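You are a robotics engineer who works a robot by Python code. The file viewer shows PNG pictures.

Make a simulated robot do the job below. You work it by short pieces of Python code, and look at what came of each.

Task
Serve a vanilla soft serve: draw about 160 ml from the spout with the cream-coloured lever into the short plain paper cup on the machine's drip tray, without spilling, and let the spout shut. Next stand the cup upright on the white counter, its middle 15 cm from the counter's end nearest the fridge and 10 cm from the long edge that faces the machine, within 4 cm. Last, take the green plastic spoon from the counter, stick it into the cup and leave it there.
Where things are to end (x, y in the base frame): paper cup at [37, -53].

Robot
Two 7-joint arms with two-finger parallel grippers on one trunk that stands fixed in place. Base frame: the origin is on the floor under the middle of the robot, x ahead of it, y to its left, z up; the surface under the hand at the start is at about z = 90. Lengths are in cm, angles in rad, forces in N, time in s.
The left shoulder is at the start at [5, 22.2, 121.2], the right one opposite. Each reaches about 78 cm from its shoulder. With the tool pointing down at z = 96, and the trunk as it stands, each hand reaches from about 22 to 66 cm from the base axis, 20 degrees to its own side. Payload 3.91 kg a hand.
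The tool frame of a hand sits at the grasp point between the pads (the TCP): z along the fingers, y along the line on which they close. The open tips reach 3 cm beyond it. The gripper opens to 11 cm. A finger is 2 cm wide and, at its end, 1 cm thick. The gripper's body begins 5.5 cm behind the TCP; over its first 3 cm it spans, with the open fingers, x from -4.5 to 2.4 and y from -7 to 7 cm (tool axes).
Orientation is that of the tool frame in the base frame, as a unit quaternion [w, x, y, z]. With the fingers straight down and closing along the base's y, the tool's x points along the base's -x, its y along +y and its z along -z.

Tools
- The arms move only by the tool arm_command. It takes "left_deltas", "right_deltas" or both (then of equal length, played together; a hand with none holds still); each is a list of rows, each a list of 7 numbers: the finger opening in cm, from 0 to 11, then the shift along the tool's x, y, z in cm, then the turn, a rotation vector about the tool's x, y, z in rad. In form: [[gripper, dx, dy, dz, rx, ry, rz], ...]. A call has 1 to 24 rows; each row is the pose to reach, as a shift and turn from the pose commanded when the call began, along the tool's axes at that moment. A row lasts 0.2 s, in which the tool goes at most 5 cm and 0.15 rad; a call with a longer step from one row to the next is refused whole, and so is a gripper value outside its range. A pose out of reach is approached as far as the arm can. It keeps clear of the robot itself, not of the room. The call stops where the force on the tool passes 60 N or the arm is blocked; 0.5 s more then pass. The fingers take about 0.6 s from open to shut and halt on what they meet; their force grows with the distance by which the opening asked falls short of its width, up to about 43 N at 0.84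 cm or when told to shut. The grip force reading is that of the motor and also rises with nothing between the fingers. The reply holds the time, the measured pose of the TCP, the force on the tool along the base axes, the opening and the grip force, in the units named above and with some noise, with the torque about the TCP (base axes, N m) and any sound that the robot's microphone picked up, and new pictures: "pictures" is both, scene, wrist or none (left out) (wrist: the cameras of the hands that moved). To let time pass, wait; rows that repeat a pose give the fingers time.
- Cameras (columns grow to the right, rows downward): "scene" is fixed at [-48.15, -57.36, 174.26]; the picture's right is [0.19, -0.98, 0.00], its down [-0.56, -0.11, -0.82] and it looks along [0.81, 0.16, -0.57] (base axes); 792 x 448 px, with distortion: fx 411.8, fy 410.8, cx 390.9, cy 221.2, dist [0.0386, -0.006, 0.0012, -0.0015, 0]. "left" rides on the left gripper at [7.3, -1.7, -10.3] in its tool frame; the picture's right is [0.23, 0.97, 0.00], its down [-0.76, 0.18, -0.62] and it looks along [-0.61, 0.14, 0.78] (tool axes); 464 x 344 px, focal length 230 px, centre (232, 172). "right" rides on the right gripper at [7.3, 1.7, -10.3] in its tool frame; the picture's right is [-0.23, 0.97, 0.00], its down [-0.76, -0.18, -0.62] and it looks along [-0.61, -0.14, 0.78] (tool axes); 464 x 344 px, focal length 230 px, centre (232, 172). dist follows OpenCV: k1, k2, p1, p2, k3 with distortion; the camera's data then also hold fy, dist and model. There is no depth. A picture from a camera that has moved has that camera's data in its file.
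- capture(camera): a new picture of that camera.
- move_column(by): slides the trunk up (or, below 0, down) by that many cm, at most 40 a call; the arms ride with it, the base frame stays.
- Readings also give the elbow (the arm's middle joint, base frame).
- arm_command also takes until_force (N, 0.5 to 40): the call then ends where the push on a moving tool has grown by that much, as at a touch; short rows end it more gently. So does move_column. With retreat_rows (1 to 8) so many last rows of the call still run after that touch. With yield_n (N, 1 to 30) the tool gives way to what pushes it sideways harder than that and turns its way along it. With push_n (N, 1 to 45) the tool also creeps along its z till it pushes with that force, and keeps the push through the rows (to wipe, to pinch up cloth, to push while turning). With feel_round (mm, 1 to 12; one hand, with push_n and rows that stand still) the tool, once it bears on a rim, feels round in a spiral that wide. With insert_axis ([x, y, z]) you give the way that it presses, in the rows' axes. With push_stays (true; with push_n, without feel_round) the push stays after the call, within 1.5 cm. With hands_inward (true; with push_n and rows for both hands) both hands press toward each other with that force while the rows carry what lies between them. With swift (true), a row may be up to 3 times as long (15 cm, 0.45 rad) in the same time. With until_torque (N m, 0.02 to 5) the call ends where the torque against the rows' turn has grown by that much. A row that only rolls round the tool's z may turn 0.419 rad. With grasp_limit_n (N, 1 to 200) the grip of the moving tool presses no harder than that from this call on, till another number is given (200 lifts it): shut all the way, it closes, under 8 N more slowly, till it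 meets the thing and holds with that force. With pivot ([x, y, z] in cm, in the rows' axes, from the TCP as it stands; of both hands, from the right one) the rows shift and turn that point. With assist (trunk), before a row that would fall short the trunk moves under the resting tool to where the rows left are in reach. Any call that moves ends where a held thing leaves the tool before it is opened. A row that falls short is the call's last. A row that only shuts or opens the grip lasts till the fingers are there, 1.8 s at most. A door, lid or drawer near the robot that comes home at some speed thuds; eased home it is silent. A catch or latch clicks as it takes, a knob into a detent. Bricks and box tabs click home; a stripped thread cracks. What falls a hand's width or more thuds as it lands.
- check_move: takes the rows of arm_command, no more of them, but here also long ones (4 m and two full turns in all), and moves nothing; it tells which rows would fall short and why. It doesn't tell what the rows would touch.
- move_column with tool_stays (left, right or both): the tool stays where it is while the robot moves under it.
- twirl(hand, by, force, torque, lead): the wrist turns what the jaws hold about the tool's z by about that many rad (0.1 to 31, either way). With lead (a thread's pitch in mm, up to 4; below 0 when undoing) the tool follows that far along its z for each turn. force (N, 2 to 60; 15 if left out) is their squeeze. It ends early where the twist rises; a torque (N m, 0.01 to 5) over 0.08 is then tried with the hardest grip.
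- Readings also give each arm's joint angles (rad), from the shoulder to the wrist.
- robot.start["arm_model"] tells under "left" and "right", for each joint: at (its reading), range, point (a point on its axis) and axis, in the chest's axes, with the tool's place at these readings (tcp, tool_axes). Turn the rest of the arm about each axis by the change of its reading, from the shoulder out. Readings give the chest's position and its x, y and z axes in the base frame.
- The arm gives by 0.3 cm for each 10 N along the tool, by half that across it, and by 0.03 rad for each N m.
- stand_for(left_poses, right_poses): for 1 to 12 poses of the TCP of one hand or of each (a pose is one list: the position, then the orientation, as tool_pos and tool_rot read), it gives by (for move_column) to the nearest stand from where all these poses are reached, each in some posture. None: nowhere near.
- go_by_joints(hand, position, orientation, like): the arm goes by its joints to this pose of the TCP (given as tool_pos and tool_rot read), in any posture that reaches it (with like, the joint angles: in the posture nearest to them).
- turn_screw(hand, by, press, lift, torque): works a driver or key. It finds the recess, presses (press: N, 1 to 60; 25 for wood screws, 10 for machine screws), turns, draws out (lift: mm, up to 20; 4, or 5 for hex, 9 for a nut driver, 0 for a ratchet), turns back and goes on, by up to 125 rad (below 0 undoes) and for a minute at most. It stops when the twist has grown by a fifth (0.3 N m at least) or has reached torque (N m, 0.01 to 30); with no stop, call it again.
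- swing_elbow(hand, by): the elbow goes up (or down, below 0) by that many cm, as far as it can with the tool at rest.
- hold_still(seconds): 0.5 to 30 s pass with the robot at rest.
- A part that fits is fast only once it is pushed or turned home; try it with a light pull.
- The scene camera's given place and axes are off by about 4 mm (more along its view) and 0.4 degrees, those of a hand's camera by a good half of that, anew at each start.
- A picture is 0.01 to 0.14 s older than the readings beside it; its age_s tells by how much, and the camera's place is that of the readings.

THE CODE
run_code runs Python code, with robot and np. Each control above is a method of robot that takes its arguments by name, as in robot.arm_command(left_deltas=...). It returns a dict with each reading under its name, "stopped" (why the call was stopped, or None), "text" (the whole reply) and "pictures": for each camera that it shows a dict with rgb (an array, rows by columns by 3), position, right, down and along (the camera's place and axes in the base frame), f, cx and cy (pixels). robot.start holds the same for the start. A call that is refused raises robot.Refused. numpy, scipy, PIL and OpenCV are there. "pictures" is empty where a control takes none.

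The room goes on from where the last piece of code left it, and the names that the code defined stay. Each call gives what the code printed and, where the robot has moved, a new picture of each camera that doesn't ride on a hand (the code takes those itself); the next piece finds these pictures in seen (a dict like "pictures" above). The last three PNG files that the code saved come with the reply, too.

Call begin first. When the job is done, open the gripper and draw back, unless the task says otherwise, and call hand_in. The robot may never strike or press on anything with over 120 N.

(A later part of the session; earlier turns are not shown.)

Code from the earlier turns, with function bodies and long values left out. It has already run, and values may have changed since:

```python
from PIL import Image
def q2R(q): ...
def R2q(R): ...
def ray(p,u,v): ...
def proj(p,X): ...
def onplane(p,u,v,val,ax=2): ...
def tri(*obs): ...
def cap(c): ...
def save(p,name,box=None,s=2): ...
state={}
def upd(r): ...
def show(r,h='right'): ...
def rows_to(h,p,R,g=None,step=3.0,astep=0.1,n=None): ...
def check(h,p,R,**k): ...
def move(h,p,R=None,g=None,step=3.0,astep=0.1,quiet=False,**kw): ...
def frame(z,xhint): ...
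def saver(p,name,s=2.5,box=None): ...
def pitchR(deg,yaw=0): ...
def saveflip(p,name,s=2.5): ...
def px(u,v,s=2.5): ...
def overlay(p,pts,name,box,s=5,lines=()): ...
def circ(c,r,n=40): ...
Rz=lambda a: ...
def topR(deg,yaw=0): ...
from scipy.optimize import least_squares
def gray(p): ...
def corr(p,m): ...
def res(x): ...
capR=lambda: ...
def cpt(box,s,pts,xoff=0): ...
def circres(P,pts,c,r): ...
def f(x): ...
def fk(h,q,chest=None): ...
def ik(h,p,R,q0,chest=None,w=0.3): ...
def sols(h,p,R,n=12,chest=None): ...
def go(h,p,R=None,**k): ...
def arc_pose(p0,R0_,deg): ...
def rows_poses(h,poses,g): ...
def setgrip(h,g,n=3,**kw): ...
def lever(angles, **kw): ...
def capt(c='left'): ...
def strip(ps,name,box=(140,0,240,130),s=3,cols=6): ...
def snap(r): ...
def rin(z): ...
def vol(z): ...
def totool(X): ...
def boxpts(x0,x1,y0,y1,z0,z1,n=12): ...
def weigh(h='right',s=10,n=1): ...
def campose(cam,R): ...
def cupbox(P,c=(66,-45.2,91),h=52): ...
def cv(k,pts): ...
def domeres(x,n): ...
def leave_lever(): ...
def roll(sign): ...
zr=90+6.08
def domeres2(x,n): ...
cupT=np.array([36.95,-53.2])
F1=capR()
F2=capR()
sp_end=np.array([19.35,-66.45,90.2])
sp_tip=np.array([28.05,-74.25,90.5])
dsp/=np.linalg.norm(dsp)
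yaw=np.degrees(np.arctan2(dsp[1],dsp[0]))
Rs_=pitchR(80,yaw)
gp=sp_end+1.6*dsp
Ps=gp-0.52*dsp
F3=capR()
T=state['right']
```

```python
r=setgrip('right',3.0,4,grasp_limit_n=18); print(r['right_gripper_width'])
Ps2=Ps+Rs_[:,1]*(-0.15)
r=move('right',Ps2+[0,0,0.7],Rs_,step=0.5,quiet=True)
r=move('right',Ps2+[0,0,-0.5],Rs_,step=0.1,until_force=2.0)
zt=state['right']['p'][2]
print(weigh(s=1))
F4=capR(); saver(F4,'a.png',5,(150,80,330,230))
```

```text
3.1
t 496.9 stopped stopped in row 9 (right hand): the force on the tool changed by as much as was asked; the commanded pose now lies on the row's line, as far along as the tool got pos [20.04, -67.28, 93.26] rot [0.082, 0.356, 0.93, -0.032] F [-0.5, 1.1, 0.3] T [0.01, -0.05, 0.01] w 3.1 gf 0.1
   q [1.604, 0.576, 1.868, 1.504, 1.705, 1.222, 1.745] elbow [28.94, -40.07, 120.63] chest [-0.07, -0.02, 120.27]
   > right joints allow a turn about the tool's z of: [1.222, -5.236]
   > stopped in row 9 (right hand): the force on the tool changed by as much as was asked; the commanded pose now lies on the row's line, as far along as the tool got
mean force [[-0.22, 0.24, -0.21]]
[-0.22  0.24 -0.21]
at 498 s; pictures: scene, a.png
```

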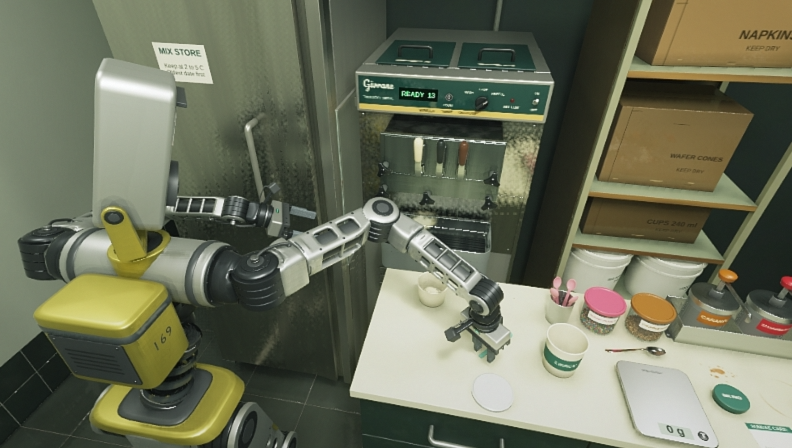

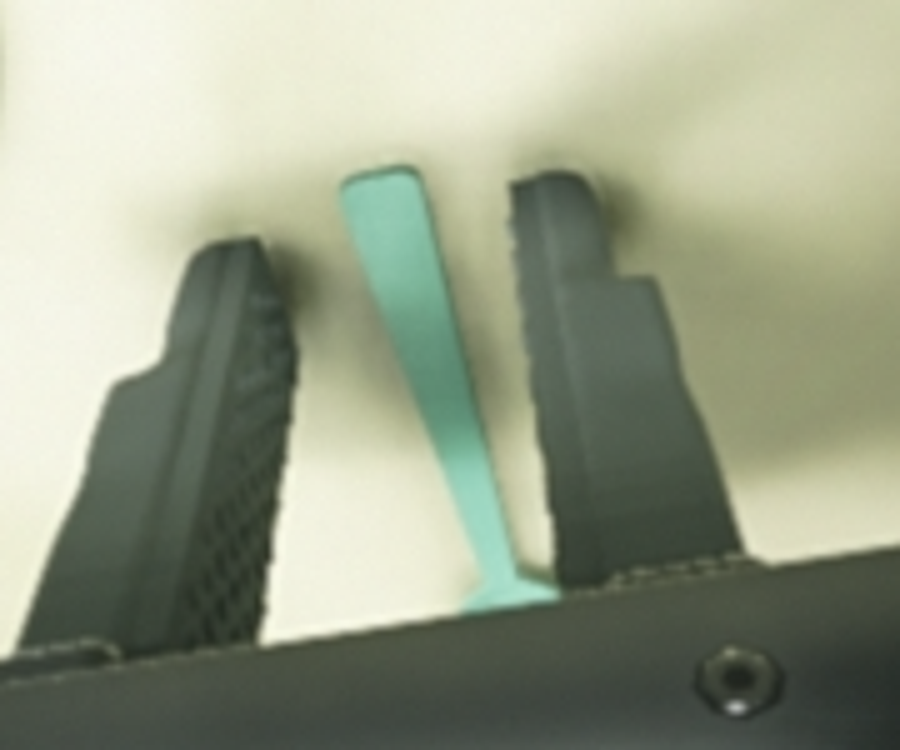

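```python
dn=state['right']['R'].T@np.array([0,0,-1.0])
for i in range(3):
    r=upd(robot.arm_command(right_deltas=[[3.0,*map(float,dn*0.06),0,0,0]]))
    f_=weigh(s=1); print(state['right']['p'])
    if f_[2]>0.6: break
r=setgrip('right',0,6,grasp_limit_n=18); show(r)
F5=capR()
r=move('right',state['right']['p']+[0,0,4],Rs_,step=0.7)
F6=capR()
ims=[overlay(F5,[],None,(150,80,330,230),4),overlay(F6,[],None,(150,80,330,230),4)]
Image.fromarray(np.hstack(ims)).save('a.png')
S=cap('scene'); saver(S,'b.png',7,(440,290,560,390))
```

```text
mean force [[0.18, -0.27, 2.42]]
[ 20.05 -67.28  93.26]
t 501.6 stopped None pos [20.04, -67.23, 93.26] rot [0.085, 0.356, 0.93, -0.032] F [0.7, -0.3, 2.8] T [-0.01, 0.02, -0.02] w 0.97 gf 22.0
   q [1.604, 0.574, 1.869, 1.508, 1.709, 1.222, 1.742] elbow [28.94, -40.07, 120.63] chest [-0.08, 0.01, 120.28]
   > right joints allow a turn about the tool's z of: [1.222, -5.236]
t 503.2 stopped None pos [20.11, -67.32, 97.1] rot [0.081, 0.357, 0.93, -0.031] F [0.3, 0.4, 1.0] T [0.0, 0.04, -0.02] w 0.97 gf 21.7
   q [1.672, 0.553, 1.761, 1.532, 1.646, 1.295, 1.765] elbow [29.28, -39.6, 122.11] chest [-0.07, -0.02, 120.28]
   > right joints allow a turn about the tool's z of: [1.222, -5.061]
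at 503 s; pictures: scene, a.png, b.png
```

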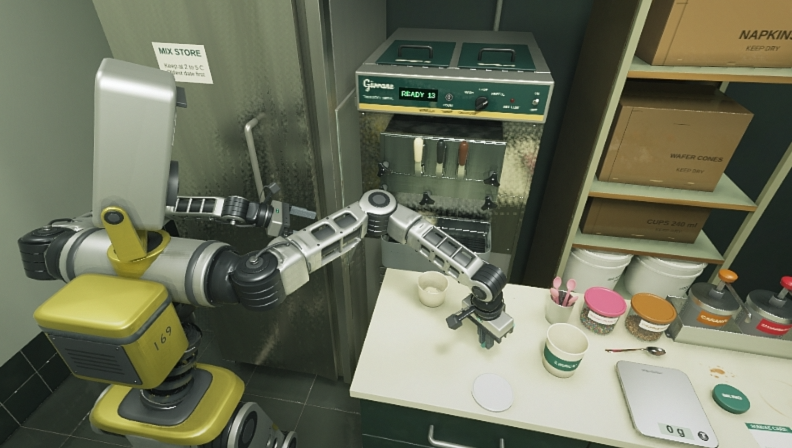

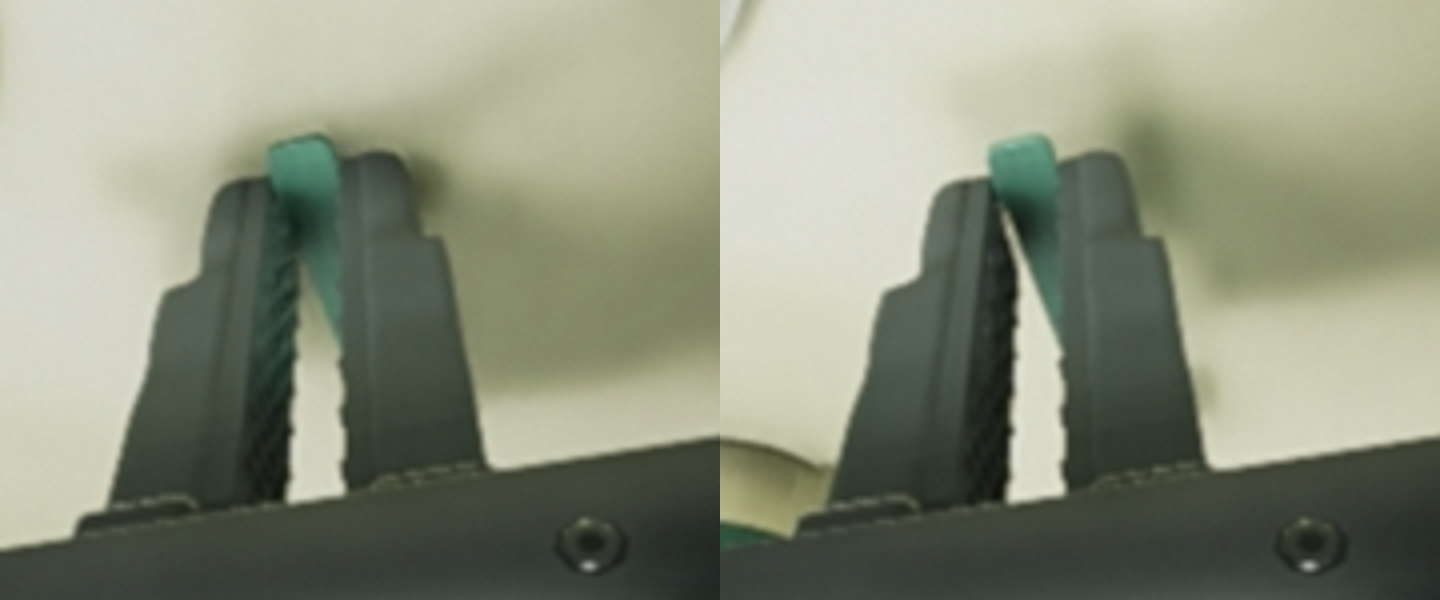

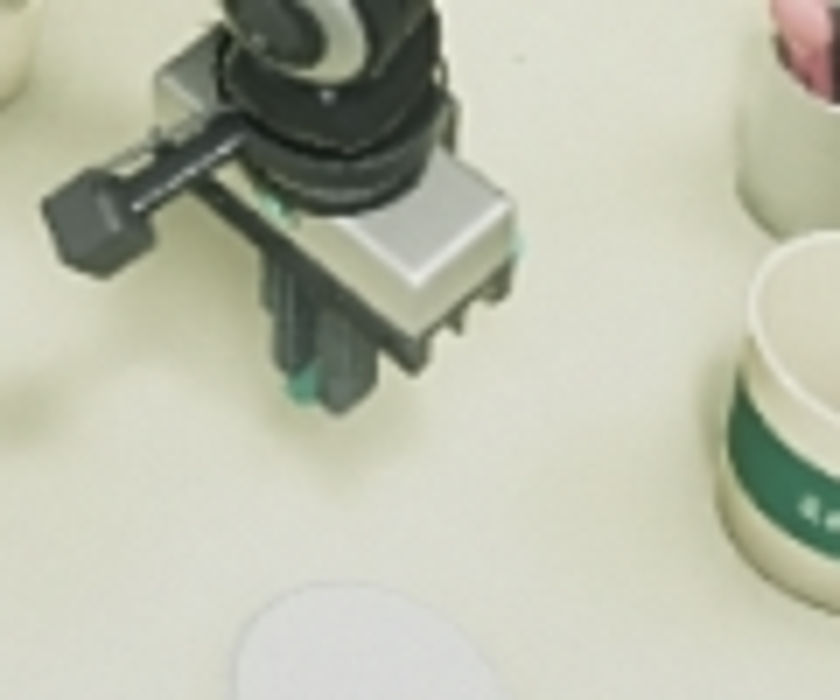

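```python
Pgs=np.array([20.04,-67.25,93.26]); Rgs=q2R([0.085,0.356,0.93,-0.032])
tip_t=Rgs.T@(sp_tip+[-0.1,-0.1,0]-Pgs); end_t=Rgs.T@(sp_end+[-0.1,-0.1,0]-Pgs); print(tip_t,end_t)
r=go('right',[22,-64,112],Rs_,step=2.5,quiet=True)
r=go('right',[35,-55,119],pitchR(40,-15),step=2.5,quiet=True)
rows=[[0,0,0,0,0,0,-np.pi*(i+1)/16] for i in range(16)]
t=robot.check_move(right_deltas=rows)['text']; assert 'every row' in t,t
r=upd(robot.arm_command(right_deltas=rows)); show(r)
Ri=topR(15,-15)
def tcp_for_tip(tip,R): return np.array(tip,float)-R@tip_t
print(tcp_for_tip([*cupT,104],Ri),tcp_for_tip([*cupT,91.2],Ri), Ri@(tip_t-end_t))
r=go('right',tcp_for_tip([*cupT,103],Ri),Ri,step=2)
check('right',tcp_for_tip([*cupT,91.0],Ri),Ri)
G1=capR(); saver(G1,'a.png',2); saver(cap('left'),'b.png',2)
```

```text
[-9.95 -0.01  4.64] [ 1.59 -0.01  2.82]
t 510.9 stopped None pos [34.91, -54.98, 119.03] rot [0.054, 0.9, -0.119, 0.415] F [1.1, 0.9, -0.1] T [0.01, 0.02, -0.01] w 0.97 gf 21.9
   q [1.916, 0.026, 1.401, 2.004, 2.042, 1.74, -1.721] elbow [32.8, -24.97, 130.78] chest [-0.08, -0.01, 120.24]
   > right joints allow a turn about the tool's z of: [4.887, -1.396]
[ 35.11 -52.71 114.82] [ 35.11 -52.71 102.02] [ -1.19   0.32 -11.62]
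t 512.4 stopped None pos [34.98, -52.81, 113.68] rot [0.081, 0.784, -0.103, 0.607] F [0.7, 0.4, -0.1] T [-0.04, -0.02, -0.01] w 0.97 gf 21.9
   q [2.082, 0.131, 1.88, 2.258, 2.491, 1.752, -2.262] elbow [30.97, -28.1, 134.13] chest [0.08, 0.04, 120.51]
   > right joints allow a turn about the tool's z of: [5.76, -1.222]
every row is in reach
at 512 s; pictures: scene, a.png, b.png
```

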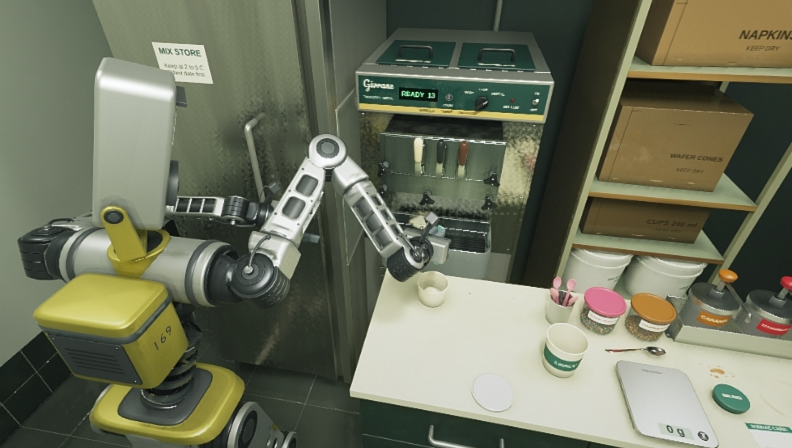

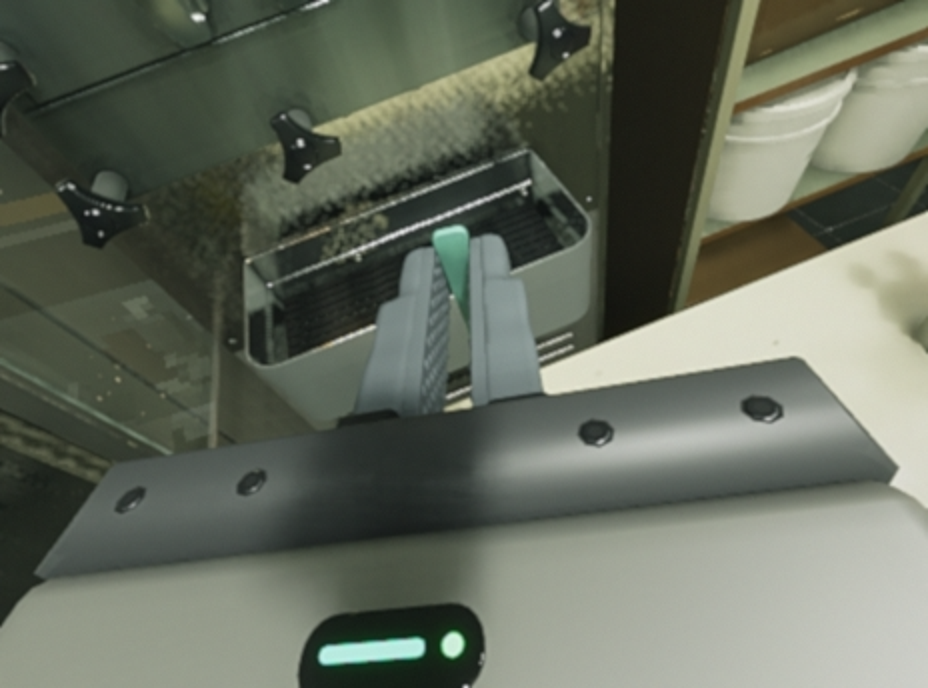

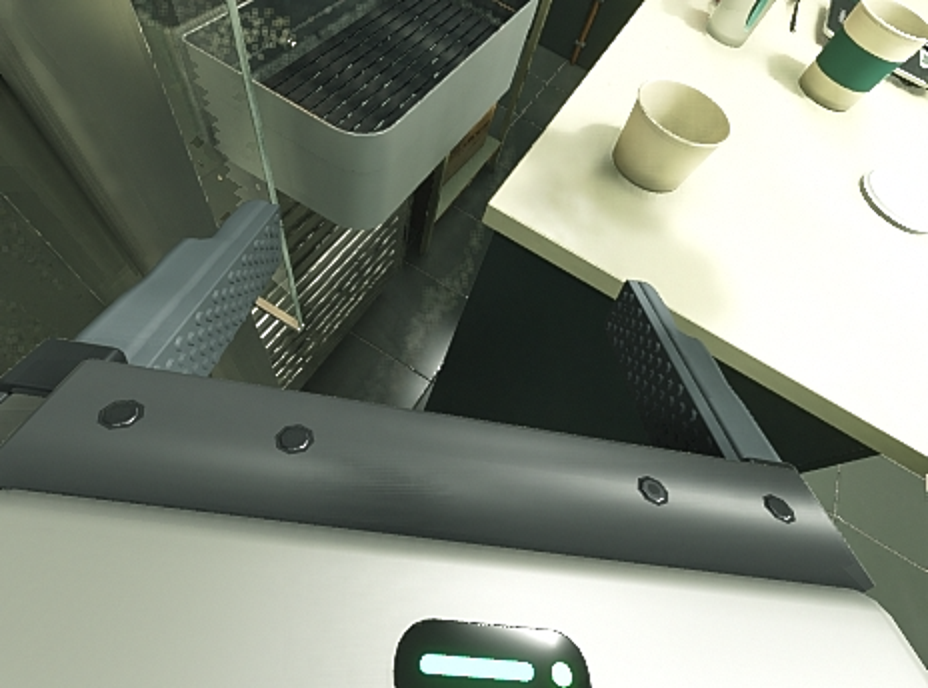

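```python
for tgt,R_ in [([43,-35,107],topR(30,-84)),([43,-33,107],topR(30,-84)),([44,-32,107],topR(28,-80)),([46,-32,107],topR(28,-76))]:
    t=robot.check_move(left_deltas=rows_to('left',tgt,R_,step=2))['text']; print(tgt,t[:80])
    if 'every row' in t: break
r=go('left',tgt,R_,step=2)
r=go('right',tcp_for_tip([*cupT,98],Ri),Ri,step=1.5)
H1=cap('left'); T=state['right']; tipw=T['p']+T['R']@tip_t; endw=T['p']+T['R']@end_t
u,v=proj(H1,[*cupT,97])[0]; HB=(int(u-60),max(0,int(v-90)),int(u+60),int(v+60))
overlay(H1,[np.linspace(tipw,endw,12),circ([*cupT,zr],4.35,30)],'a.png',HB,6)
S=cap('scene'); overlay(S,[np.linspace(tipw,endw,12),circ([*cupT,zr],4.35,30)],'b.png',(390,225,480,315),8)
```

```text
[43, -35, 107] every row is in reach
t 514.9 stopped None pos [43.09, -34.79, 107.05] rot [0.334, 0.644, -0.579, 0.373] F [-0.5, -0.4, 0.5] T [-0.01, 0.01, 0.0] w 11.01 gf 0.0
   q [1.447, -0.412, -1.552, 0.873, -1.395, 0.531, -0.36] elbow [31.32, 8.89, 117.6] chest [-0.1, 0.04, 120.66]
   > left joints allow a turn about the tool's z of: [2.618, -3.316]
t 516.1 stopped None pos [35.1, -52.63, 108.86] rot [0.079, 0.787, -0.105, 0.602] F [0.1, 0.9, 0.4] T [0.0, 0.02, 0.0] w 0.97 gf 21.9
   q [2.112, 0.257, 2.056, 2.232, 2.505, 1.695, -2.461] elbow [29.43, -31.63, 133.99] chest [0.07, 0.04, 120.45]
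   > right joints allow a turn about the tool's z of: [6.109, -0.873]
at 516 s; pictures: scene, a.png, b.png
```

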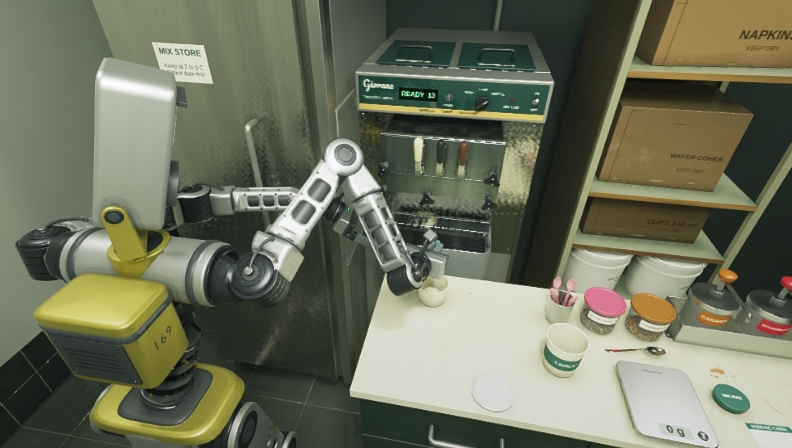

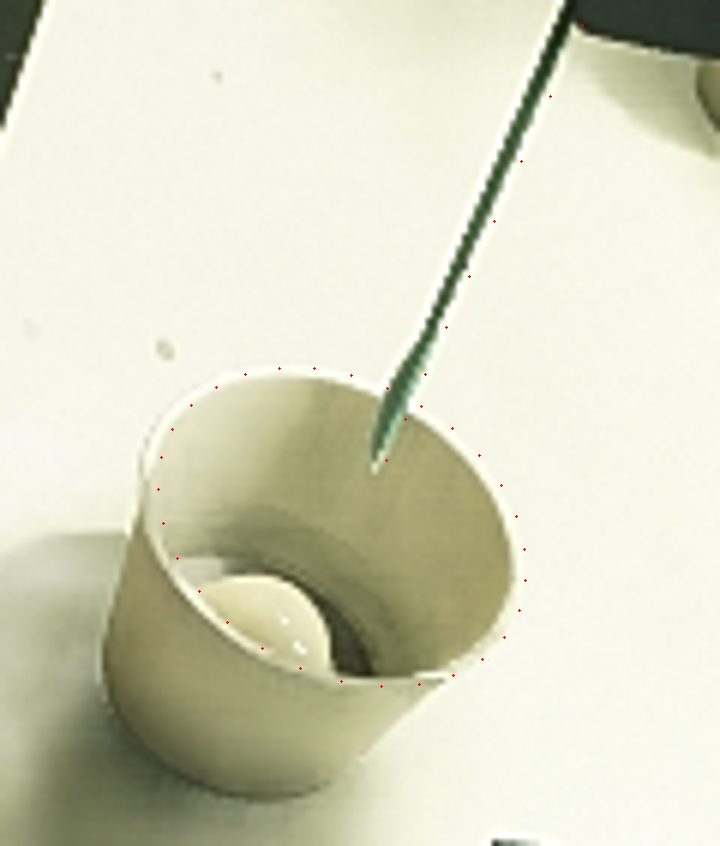

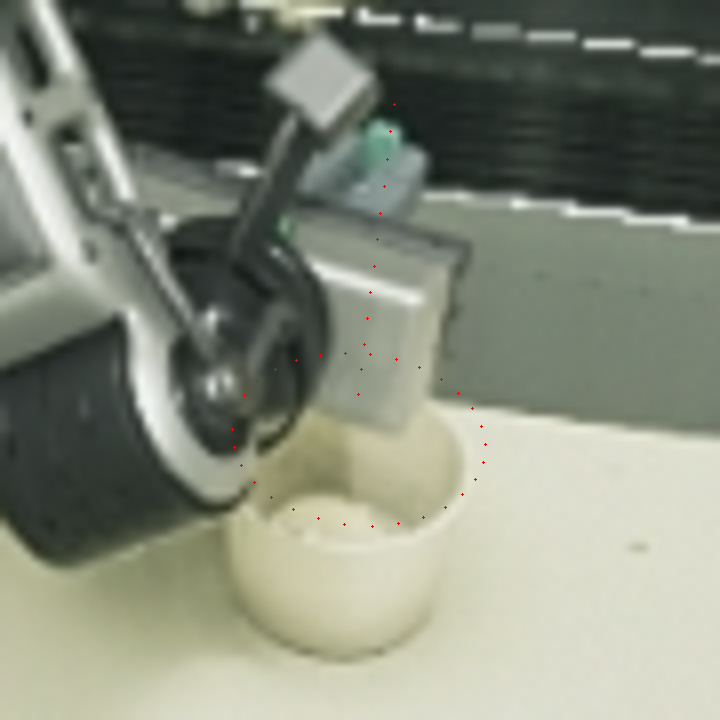

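```python
hs=[]
for zt_ in (96.0,95.3,94.7,94.1,93.5,92.9,92.3,91.7):
    r=move('right',tcp_for_tip([*cupT,zt_],Ri),Ri,step=0.35,quiet=True)
    f0=r['right_wrist_force']
    r=upd(robot.hold_still(seconds=4)); T=state['right']
    print(zt_,(T['p']+T['R']@tip_t),r['right_mean force'],f0,r['right_gripper_width'])
    p=cap('left'); p['t']=zt_; hs.append(p)
    if r['right_mean force'][2]>3: break
strip(hs,'a.png',box=(HB[0]+10,HB[1]+35,HB[2]-15,HB[3]),s=4,cols=4)
```

```text
96.0 [ 37.12 -53.22  96.06] [-0.09, 0.06, 0.01] [0.1, 0.4, 0.3] 0.97
95.3 [ 37.02 -53.13  95.19] [0.07, 0.01, 0.05] [0.3, 0.3, 0.4] 0.97
94.7 [ 37.04 -53.21  94.87] [0.05, -0.02, -0.1] [-0.6, -0.1, 0.3] 0.97
94.1 [ 36.84 -53.27  94.08] [-0.11, 0.12, 0.02] [0.3, 0.5, -0.3] 0.97
93.5 [ 36.97 -53.26  93.5 ] [-0.02, -0.05, -0.06] [0.3, -0.5, 0.0] 0.97
92.9 [ 36.8  -53.08  93.03] [0.03, -0.01, 0.14] [0.6, -0.1, 0.5] 0.97
92.3 [ 36.93 -53.16  92.25] [-0.02, 0.07, -0.04] [0.1, 0.2, -0.5] 0.97
91.7 [ 36.94 -53.24  91.58] [-0.03, 0.04, -0.05] [0.0, 0.3, -0.3] 0.97
at 556 s; pictures: scene, a.png
```

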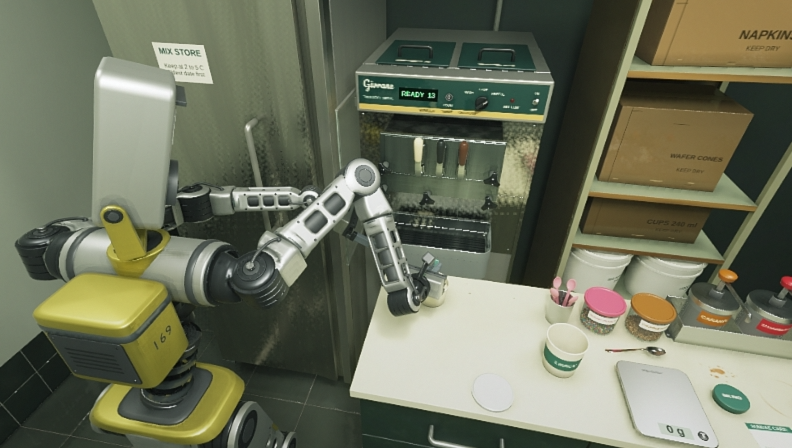

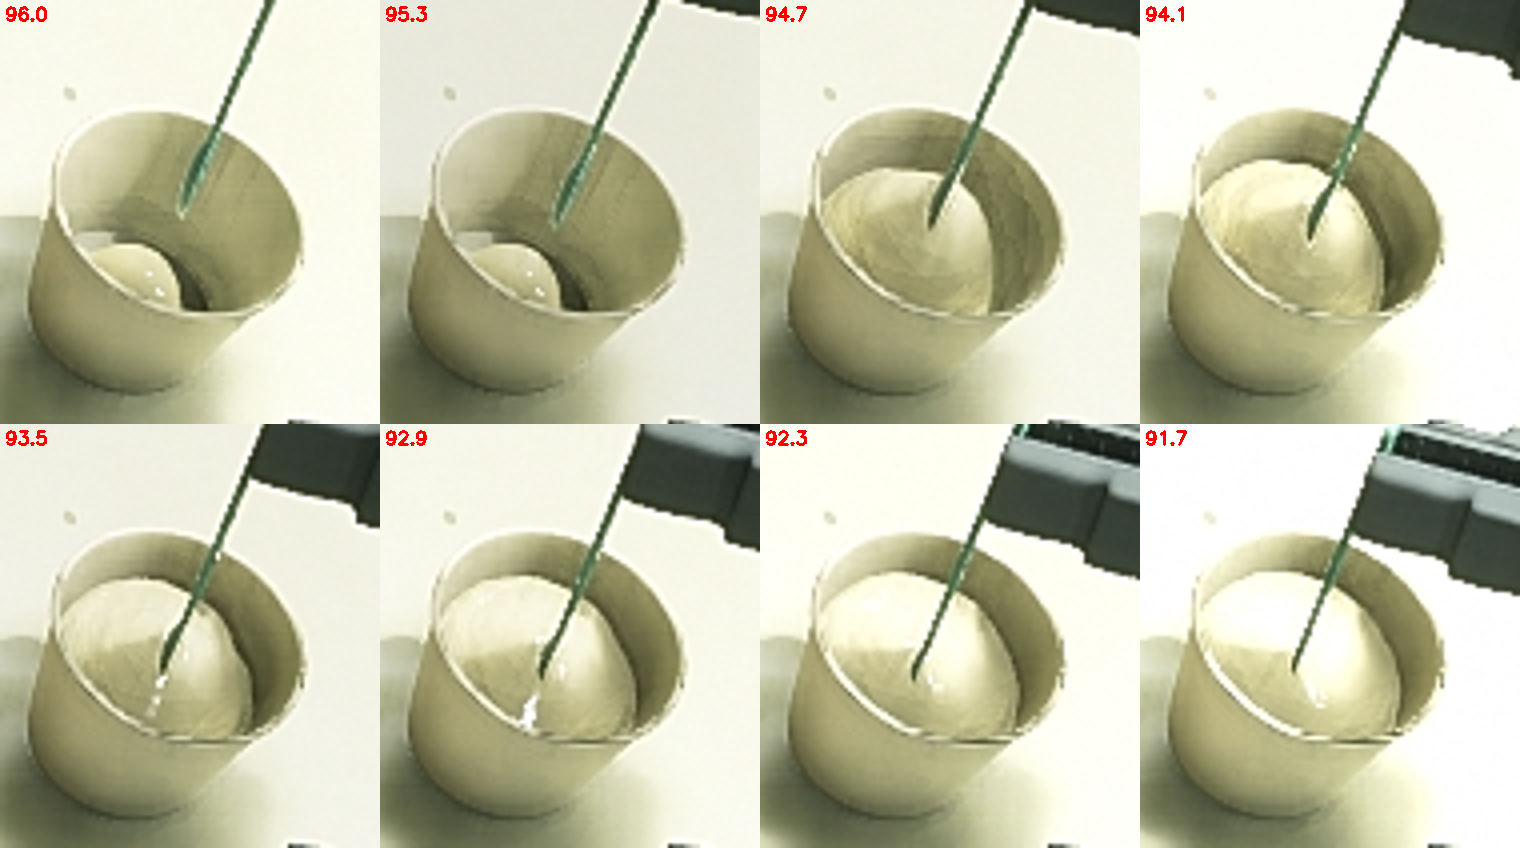

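```python
hs2=[]
for i in range(4):
    r=upd(robot.hold_still(seconds=10)); p=cap('left'); p['t']=r['time']; hs2.append(p)
strip(hs2,'a.png',box=(HB[0]+10,HB[1]+35,HB[2]-15,HB[3]),s=4,cols=4)
HB2=(HB[0]+10,HB[1]+50,HB[2]-20,HB[3]-5); print(HB2)
saver(hs2[-1],'b.png',12,HB2)
```

```text
(241, 50, 331, 136)
at 596 s; pictures: scene, a.png, b.png
```

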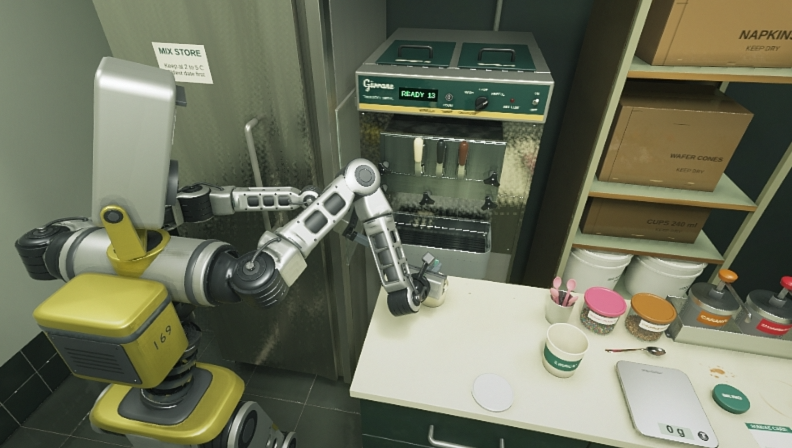

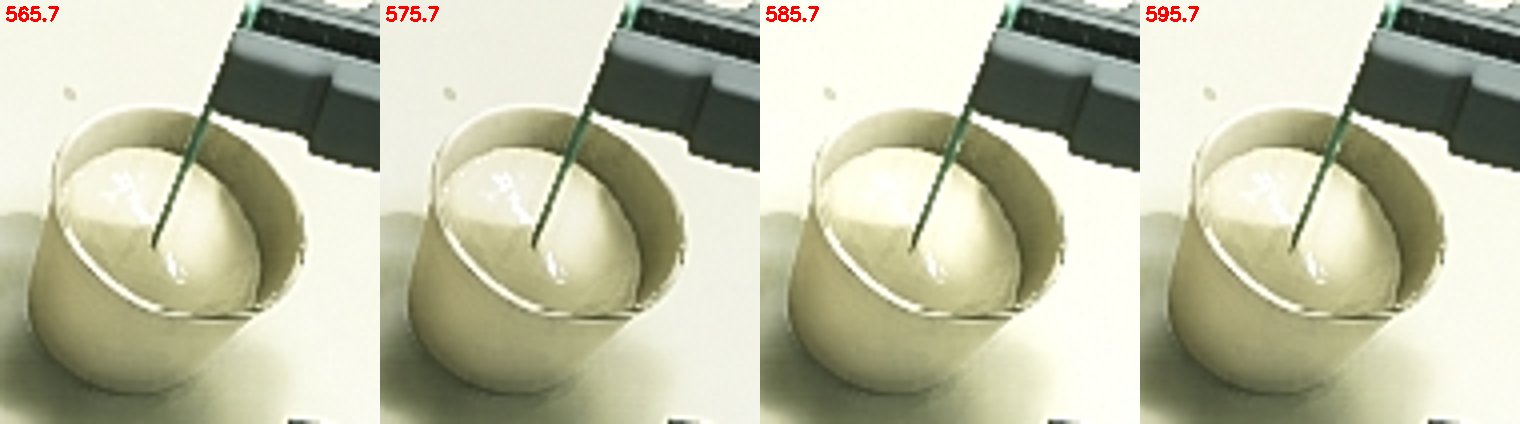

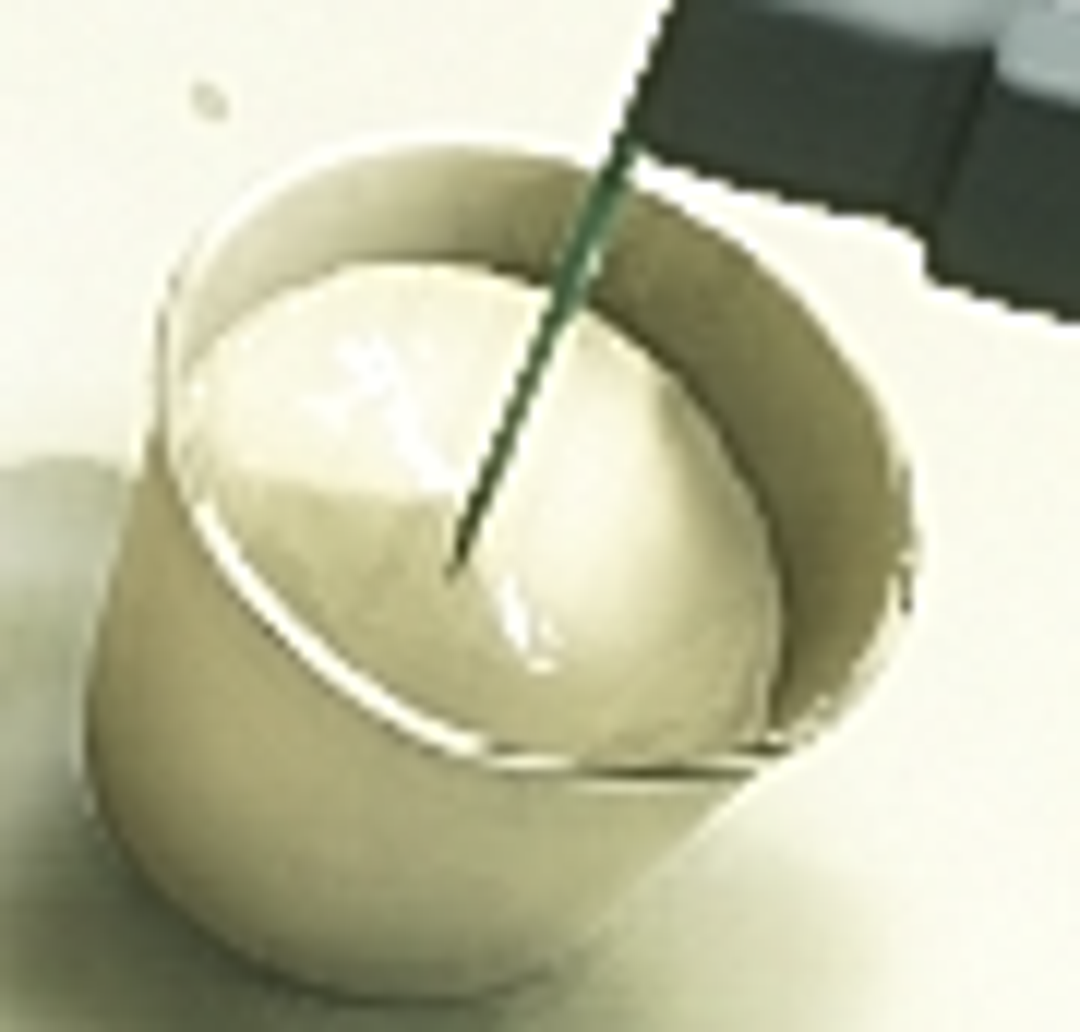

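```python
P=hs2[-1]
cb=lambda pts:cpt(HB2[:2],12,pts)
rimH=cb([(172,400),(200,270),(300,175),(450,138),(590,160),(750,240),(860,365),(912,500),(900,620),(840,710),(720,762),(580,764),(470,747),(320,670),(205,520)])
edgeH=cb([(215,345),(280,292),(360,266),(440,264),(520,277),(600,315),(670,370),(730,445),(768,530),(783,620),(775,700)])
footH=cb([(88,760),(120,850),(200,940),(300,990),(420,1003),(530,980)])
s1=least_squares(lambda x: circres(P,rimH,np.array([x[0],x[1],zr]),x[2]),[37,-53,4.4]); print('rim',s1.x,np.std(s1.fun))
c_=s1.x
s2=least_squares(lambda x: circres(P,edgeH,np.array([c_[0],c_[1],x[0]]),x[1]),[94,4]); print('edge z,r',s2.x,np.std(s2.fun))
dz=zr-92.73
s3=least_squares(lambda x: circres(P,edgeH,np.array([c_[0],c_[1],x[0]]),rin(x[0]-dz)*c_[2]/4.42),[94]); print('edge on wall',s3.x,np.std(s3.fun),'vol',vol(s3.x[0]-dz))
s4=least_squares(lambda x: circres(P,footH,np.array([c_[0],c_[1],x[0]]),x[1]),[90,3.7]); print('foot',s4.x,np.std(s4.fun))
print('vol at free fit',vol(s2.x[0]-dz))
T=state['right']; a_=T['p']+T['R']@tip_t; b_=T['p']+T['R']@end_t
u,v=cb([(452,575)])[0]
for yy in (c_[1],):
    print('spoon entry',onplane(P,u,v,yy,1))
overlay(P,[circ([c_[0],c_[1],zr],c_[2],50),circ([c_[0],c_[1],s3.x[0]],rin(s3.x[0]-dz)*c_[2]/4.42,50)],'a.png',HB2,11)
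```

```text
rim [ 37.2  -53.07   4.37] 0.06389986766758134
edge z,r [94.59  3.79] 0.15803652571541474
edge on wall [94.4] 0.17078555205449103 vol 159.85733629054278
foot [89.97  3.68] 0.052971523455270224
vol at free fit 169.39731728134464
spoon entry [ 37.41 -53.07  93.71]
at 596 s; pictures: a.png
```

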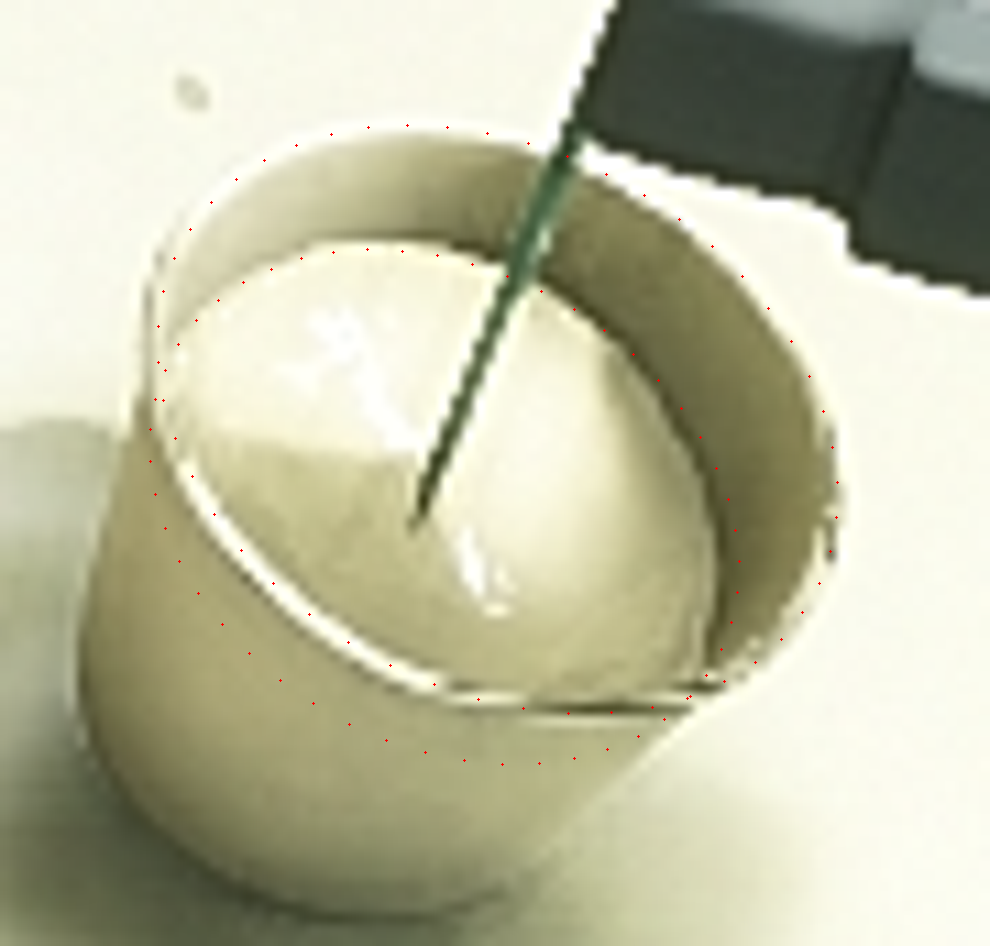

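```python
r=move('right',tcp_for_tip([*cupT,91.15],Ri),Ri,step=0.2,until_force=1.5)
print(weigh(s=2)); T=state['right']; print(T['p']+T['R']@tip_t)
hs3=[]
def sn(): 
    p=cap('left'); p['t']=state['last']['time']; hs3.append(p)
sn()
r=setgrip('right',1.5,3); sn()
r=setgrip('right',4.0,4); sn()
r=upd(robot.hold_still(seconds=3)); sn(); print(r['text'][-300:])
strip(hs3,'a.png',box=(HB[0]-10,0,HB[2]+20,HB[3]),s=3,cols=4)
saver(capR(),'b.png',2)
```

```text
t 596.8 stopped None pos [35.4, -52.71, 101.93] rot [0.077, 0.785, -0.105, 0.605] F [0.0, -0.1, -0.2] T [0.01, 0.03, -0.02] w 0.97 gf 22.0
   q [1.941, 0.394, 2.257, 2.135, 2.621, 1.744, -2.587] elbow [30.35, -35.19, 129.21] chest [0.03, 0.14, 120.61]
   > right joints allow a turn about the tool's z of: [6.283, -0.698]
mean force [[-0.2, -0.09, -0.07]]
[-0.2  -0.09 -0.07]
[ 37.29 -53.16  91.13]
ght_gripper_width: 3.98
right_gripper_force: 0.0
right_joint angles: [1.941, 0.394, 2.257, 2.135, 2.621, 1.744, -2.587]
right_elbow: [30.35, -35.19, 129.21]
trunk travel left (down, up): [-44.6, 3.7]
chest position: [0.03, 0.13, 120.61]
chest axes: [[1.0, 0.0, 0.0], [0.0, 1.0, 0.0], [0.0, 0.0, 1.0]]
at 604 s; pictures: scene, a.png, b.png
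```

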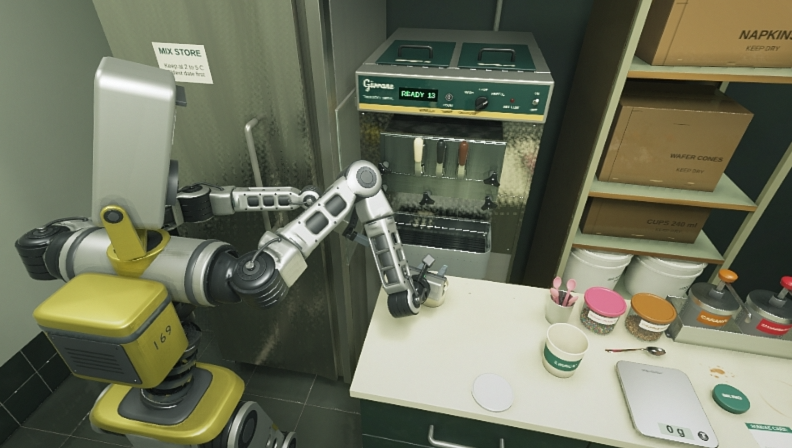

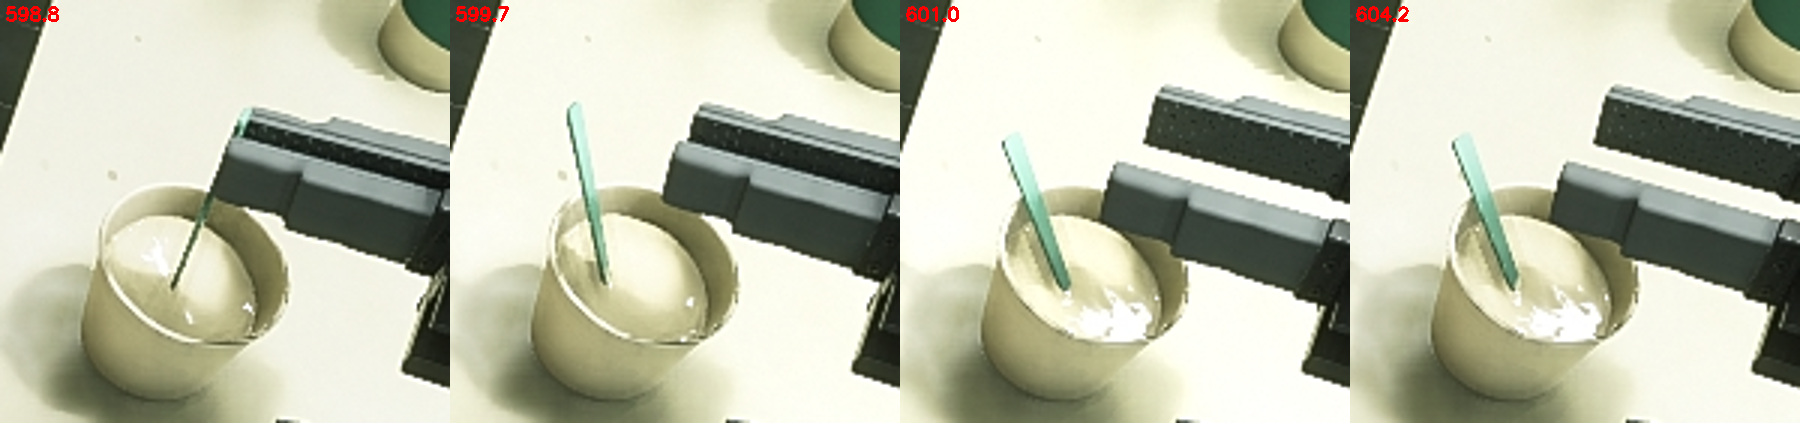

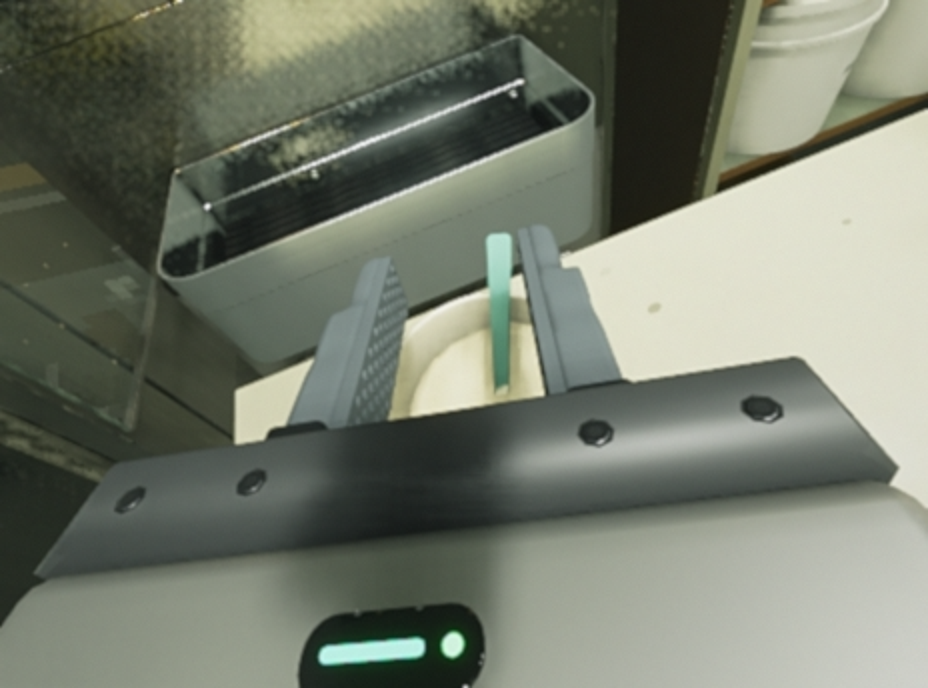

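```python
r=go('right',state['right']['p']+[-2,0.5,5],Ri,step=1.5,quiet=True)
r=go('left',[42,-16,108],topR(24,-68),step=3,quiet=True)
r=go('right',campose([28,-53,122],topR(42,0)),topR(42,0),g=11,step=2.5,quiet=True); J1=capR()
r=go('right',[42,-50,126],topR(18,0),step=2.5); J2=capR()
r=upd(robot.hold_still(seconds=5))
J3=cap('left')
saver(J1,'a.png',2.5); saver(J2,'b.png',2); saver(J3,'c.png',2)
```

```text
t 611.0 stopped None pos [42.07, -50.1, 126.01] rot [-0.003, 0.809, 0.002, 0.588] F [-0.3, 0.0, 0.3] T [0.02, -0.01, 0.01] w 10.96 gf 0.0
   q [2.311, -0.051, 1.717, 1.972, 2.107, 1.63, -1.948] elbow [27.0, -22.49, 140.3] chest [-0.0, -0.02, 120.42]
   > right joints allow a turn about the tool's z of: [5.061, -1.396]
at 616 s; pictures: scene, a.png, b.png, c.png
```

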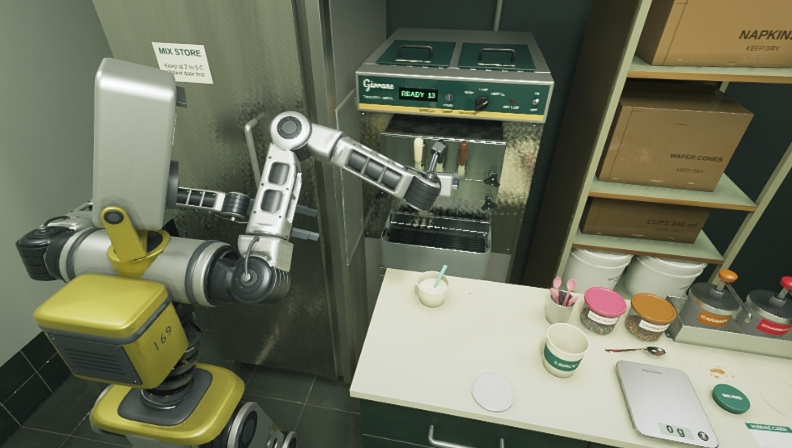

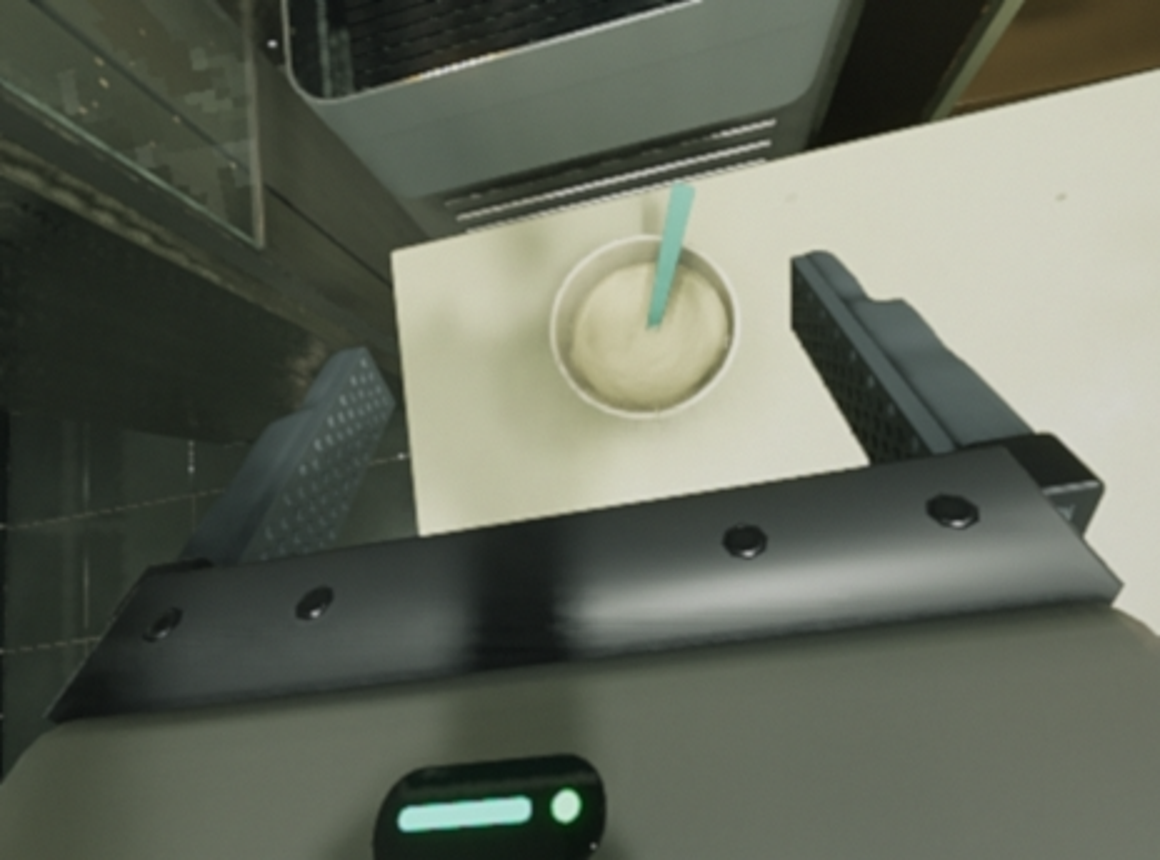

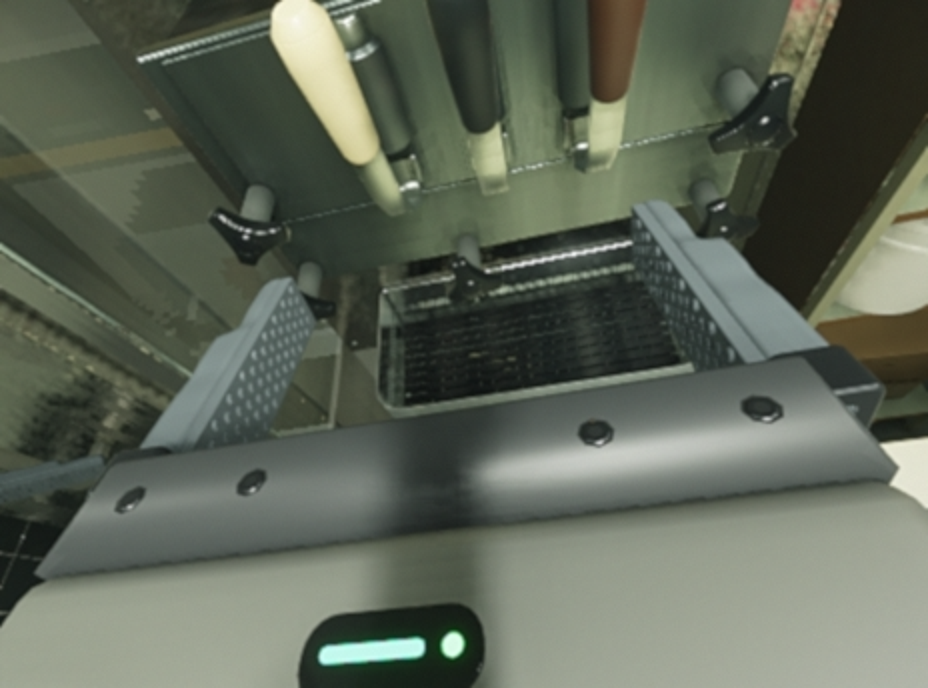

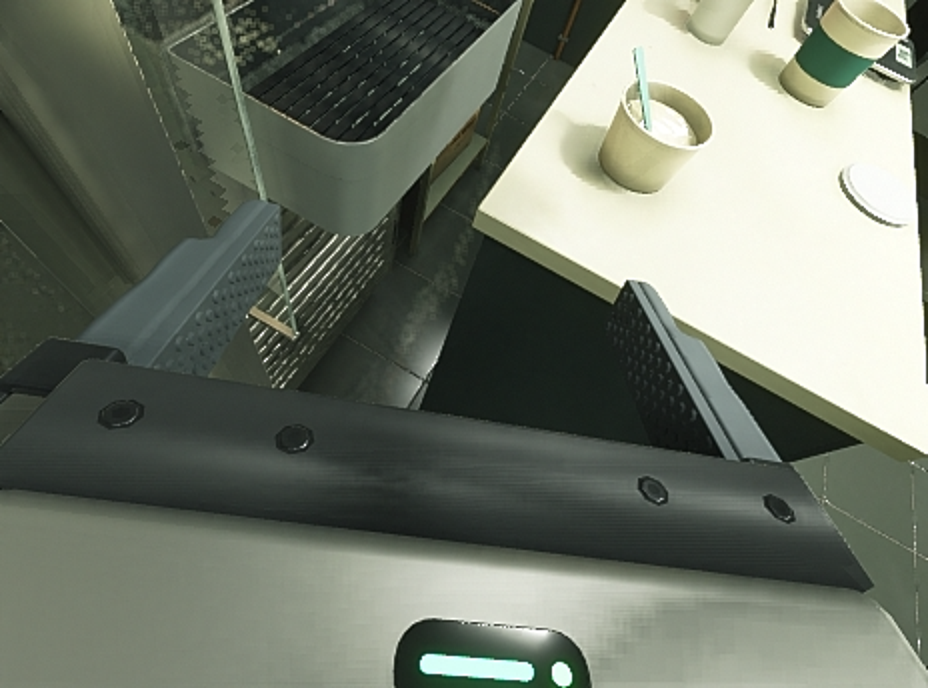

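```python
rimJ=[px(*a) for a in [(553,330),(565,280),(600,248),(645,236),(700,256),(730,285),(739,320),(725,365),(690,400),(645,416),(600,405),(567,372)]]
s1=least_squares(lambda x: circres(J1,rimJ,np.array([x[0],x[1],zr]),x[2]),[37,-53,4.4]); print('cup',s1.x,'corner',onplane(J1,*px(393,252),90))
print('lever tip now px',np.array([300,22])/2,'expected',proj(J2,[54.61,-45.42,129.8])[0],'base',np.array([362,155])/2,proj(J2,[55.34,-45.37,123.63])[0])
r=go('right',[34,-48,130],topR(30,-10),step=2.5)
r=upd(robot.hold_still(seconds=3))
S=cap('scene'); saver(S,'a.png',5,(360,190,600,420))
```

```text
cup [ 37.18 -53.08   4.35] corner [ 47.48 -38.26  90.  ]
lever tip now px [150.  11.] expected [149.1  10.6] base [181.   77.5] [181.41  75.9 ]
t 617.3 stopped None pos [33.94, -47.48, 129.88] rot [0.043, 0.863, -0.077, 0.498] F [-0.3, -0.8, 0.1] T [0.0, -0.01, -0.04] w 10.96 gf 0.0
   q [2.388, -0.248, 1.433, 2.124, 1.756, 1.606, -1.752] elbow [24.87, -16.85, 141.88] chest [0.01, -0.03, 120.44]
   > right joints allow a turn about the tool's z of: [4.712, -1.396]
at 620 s; pictures: scene, a.png
```

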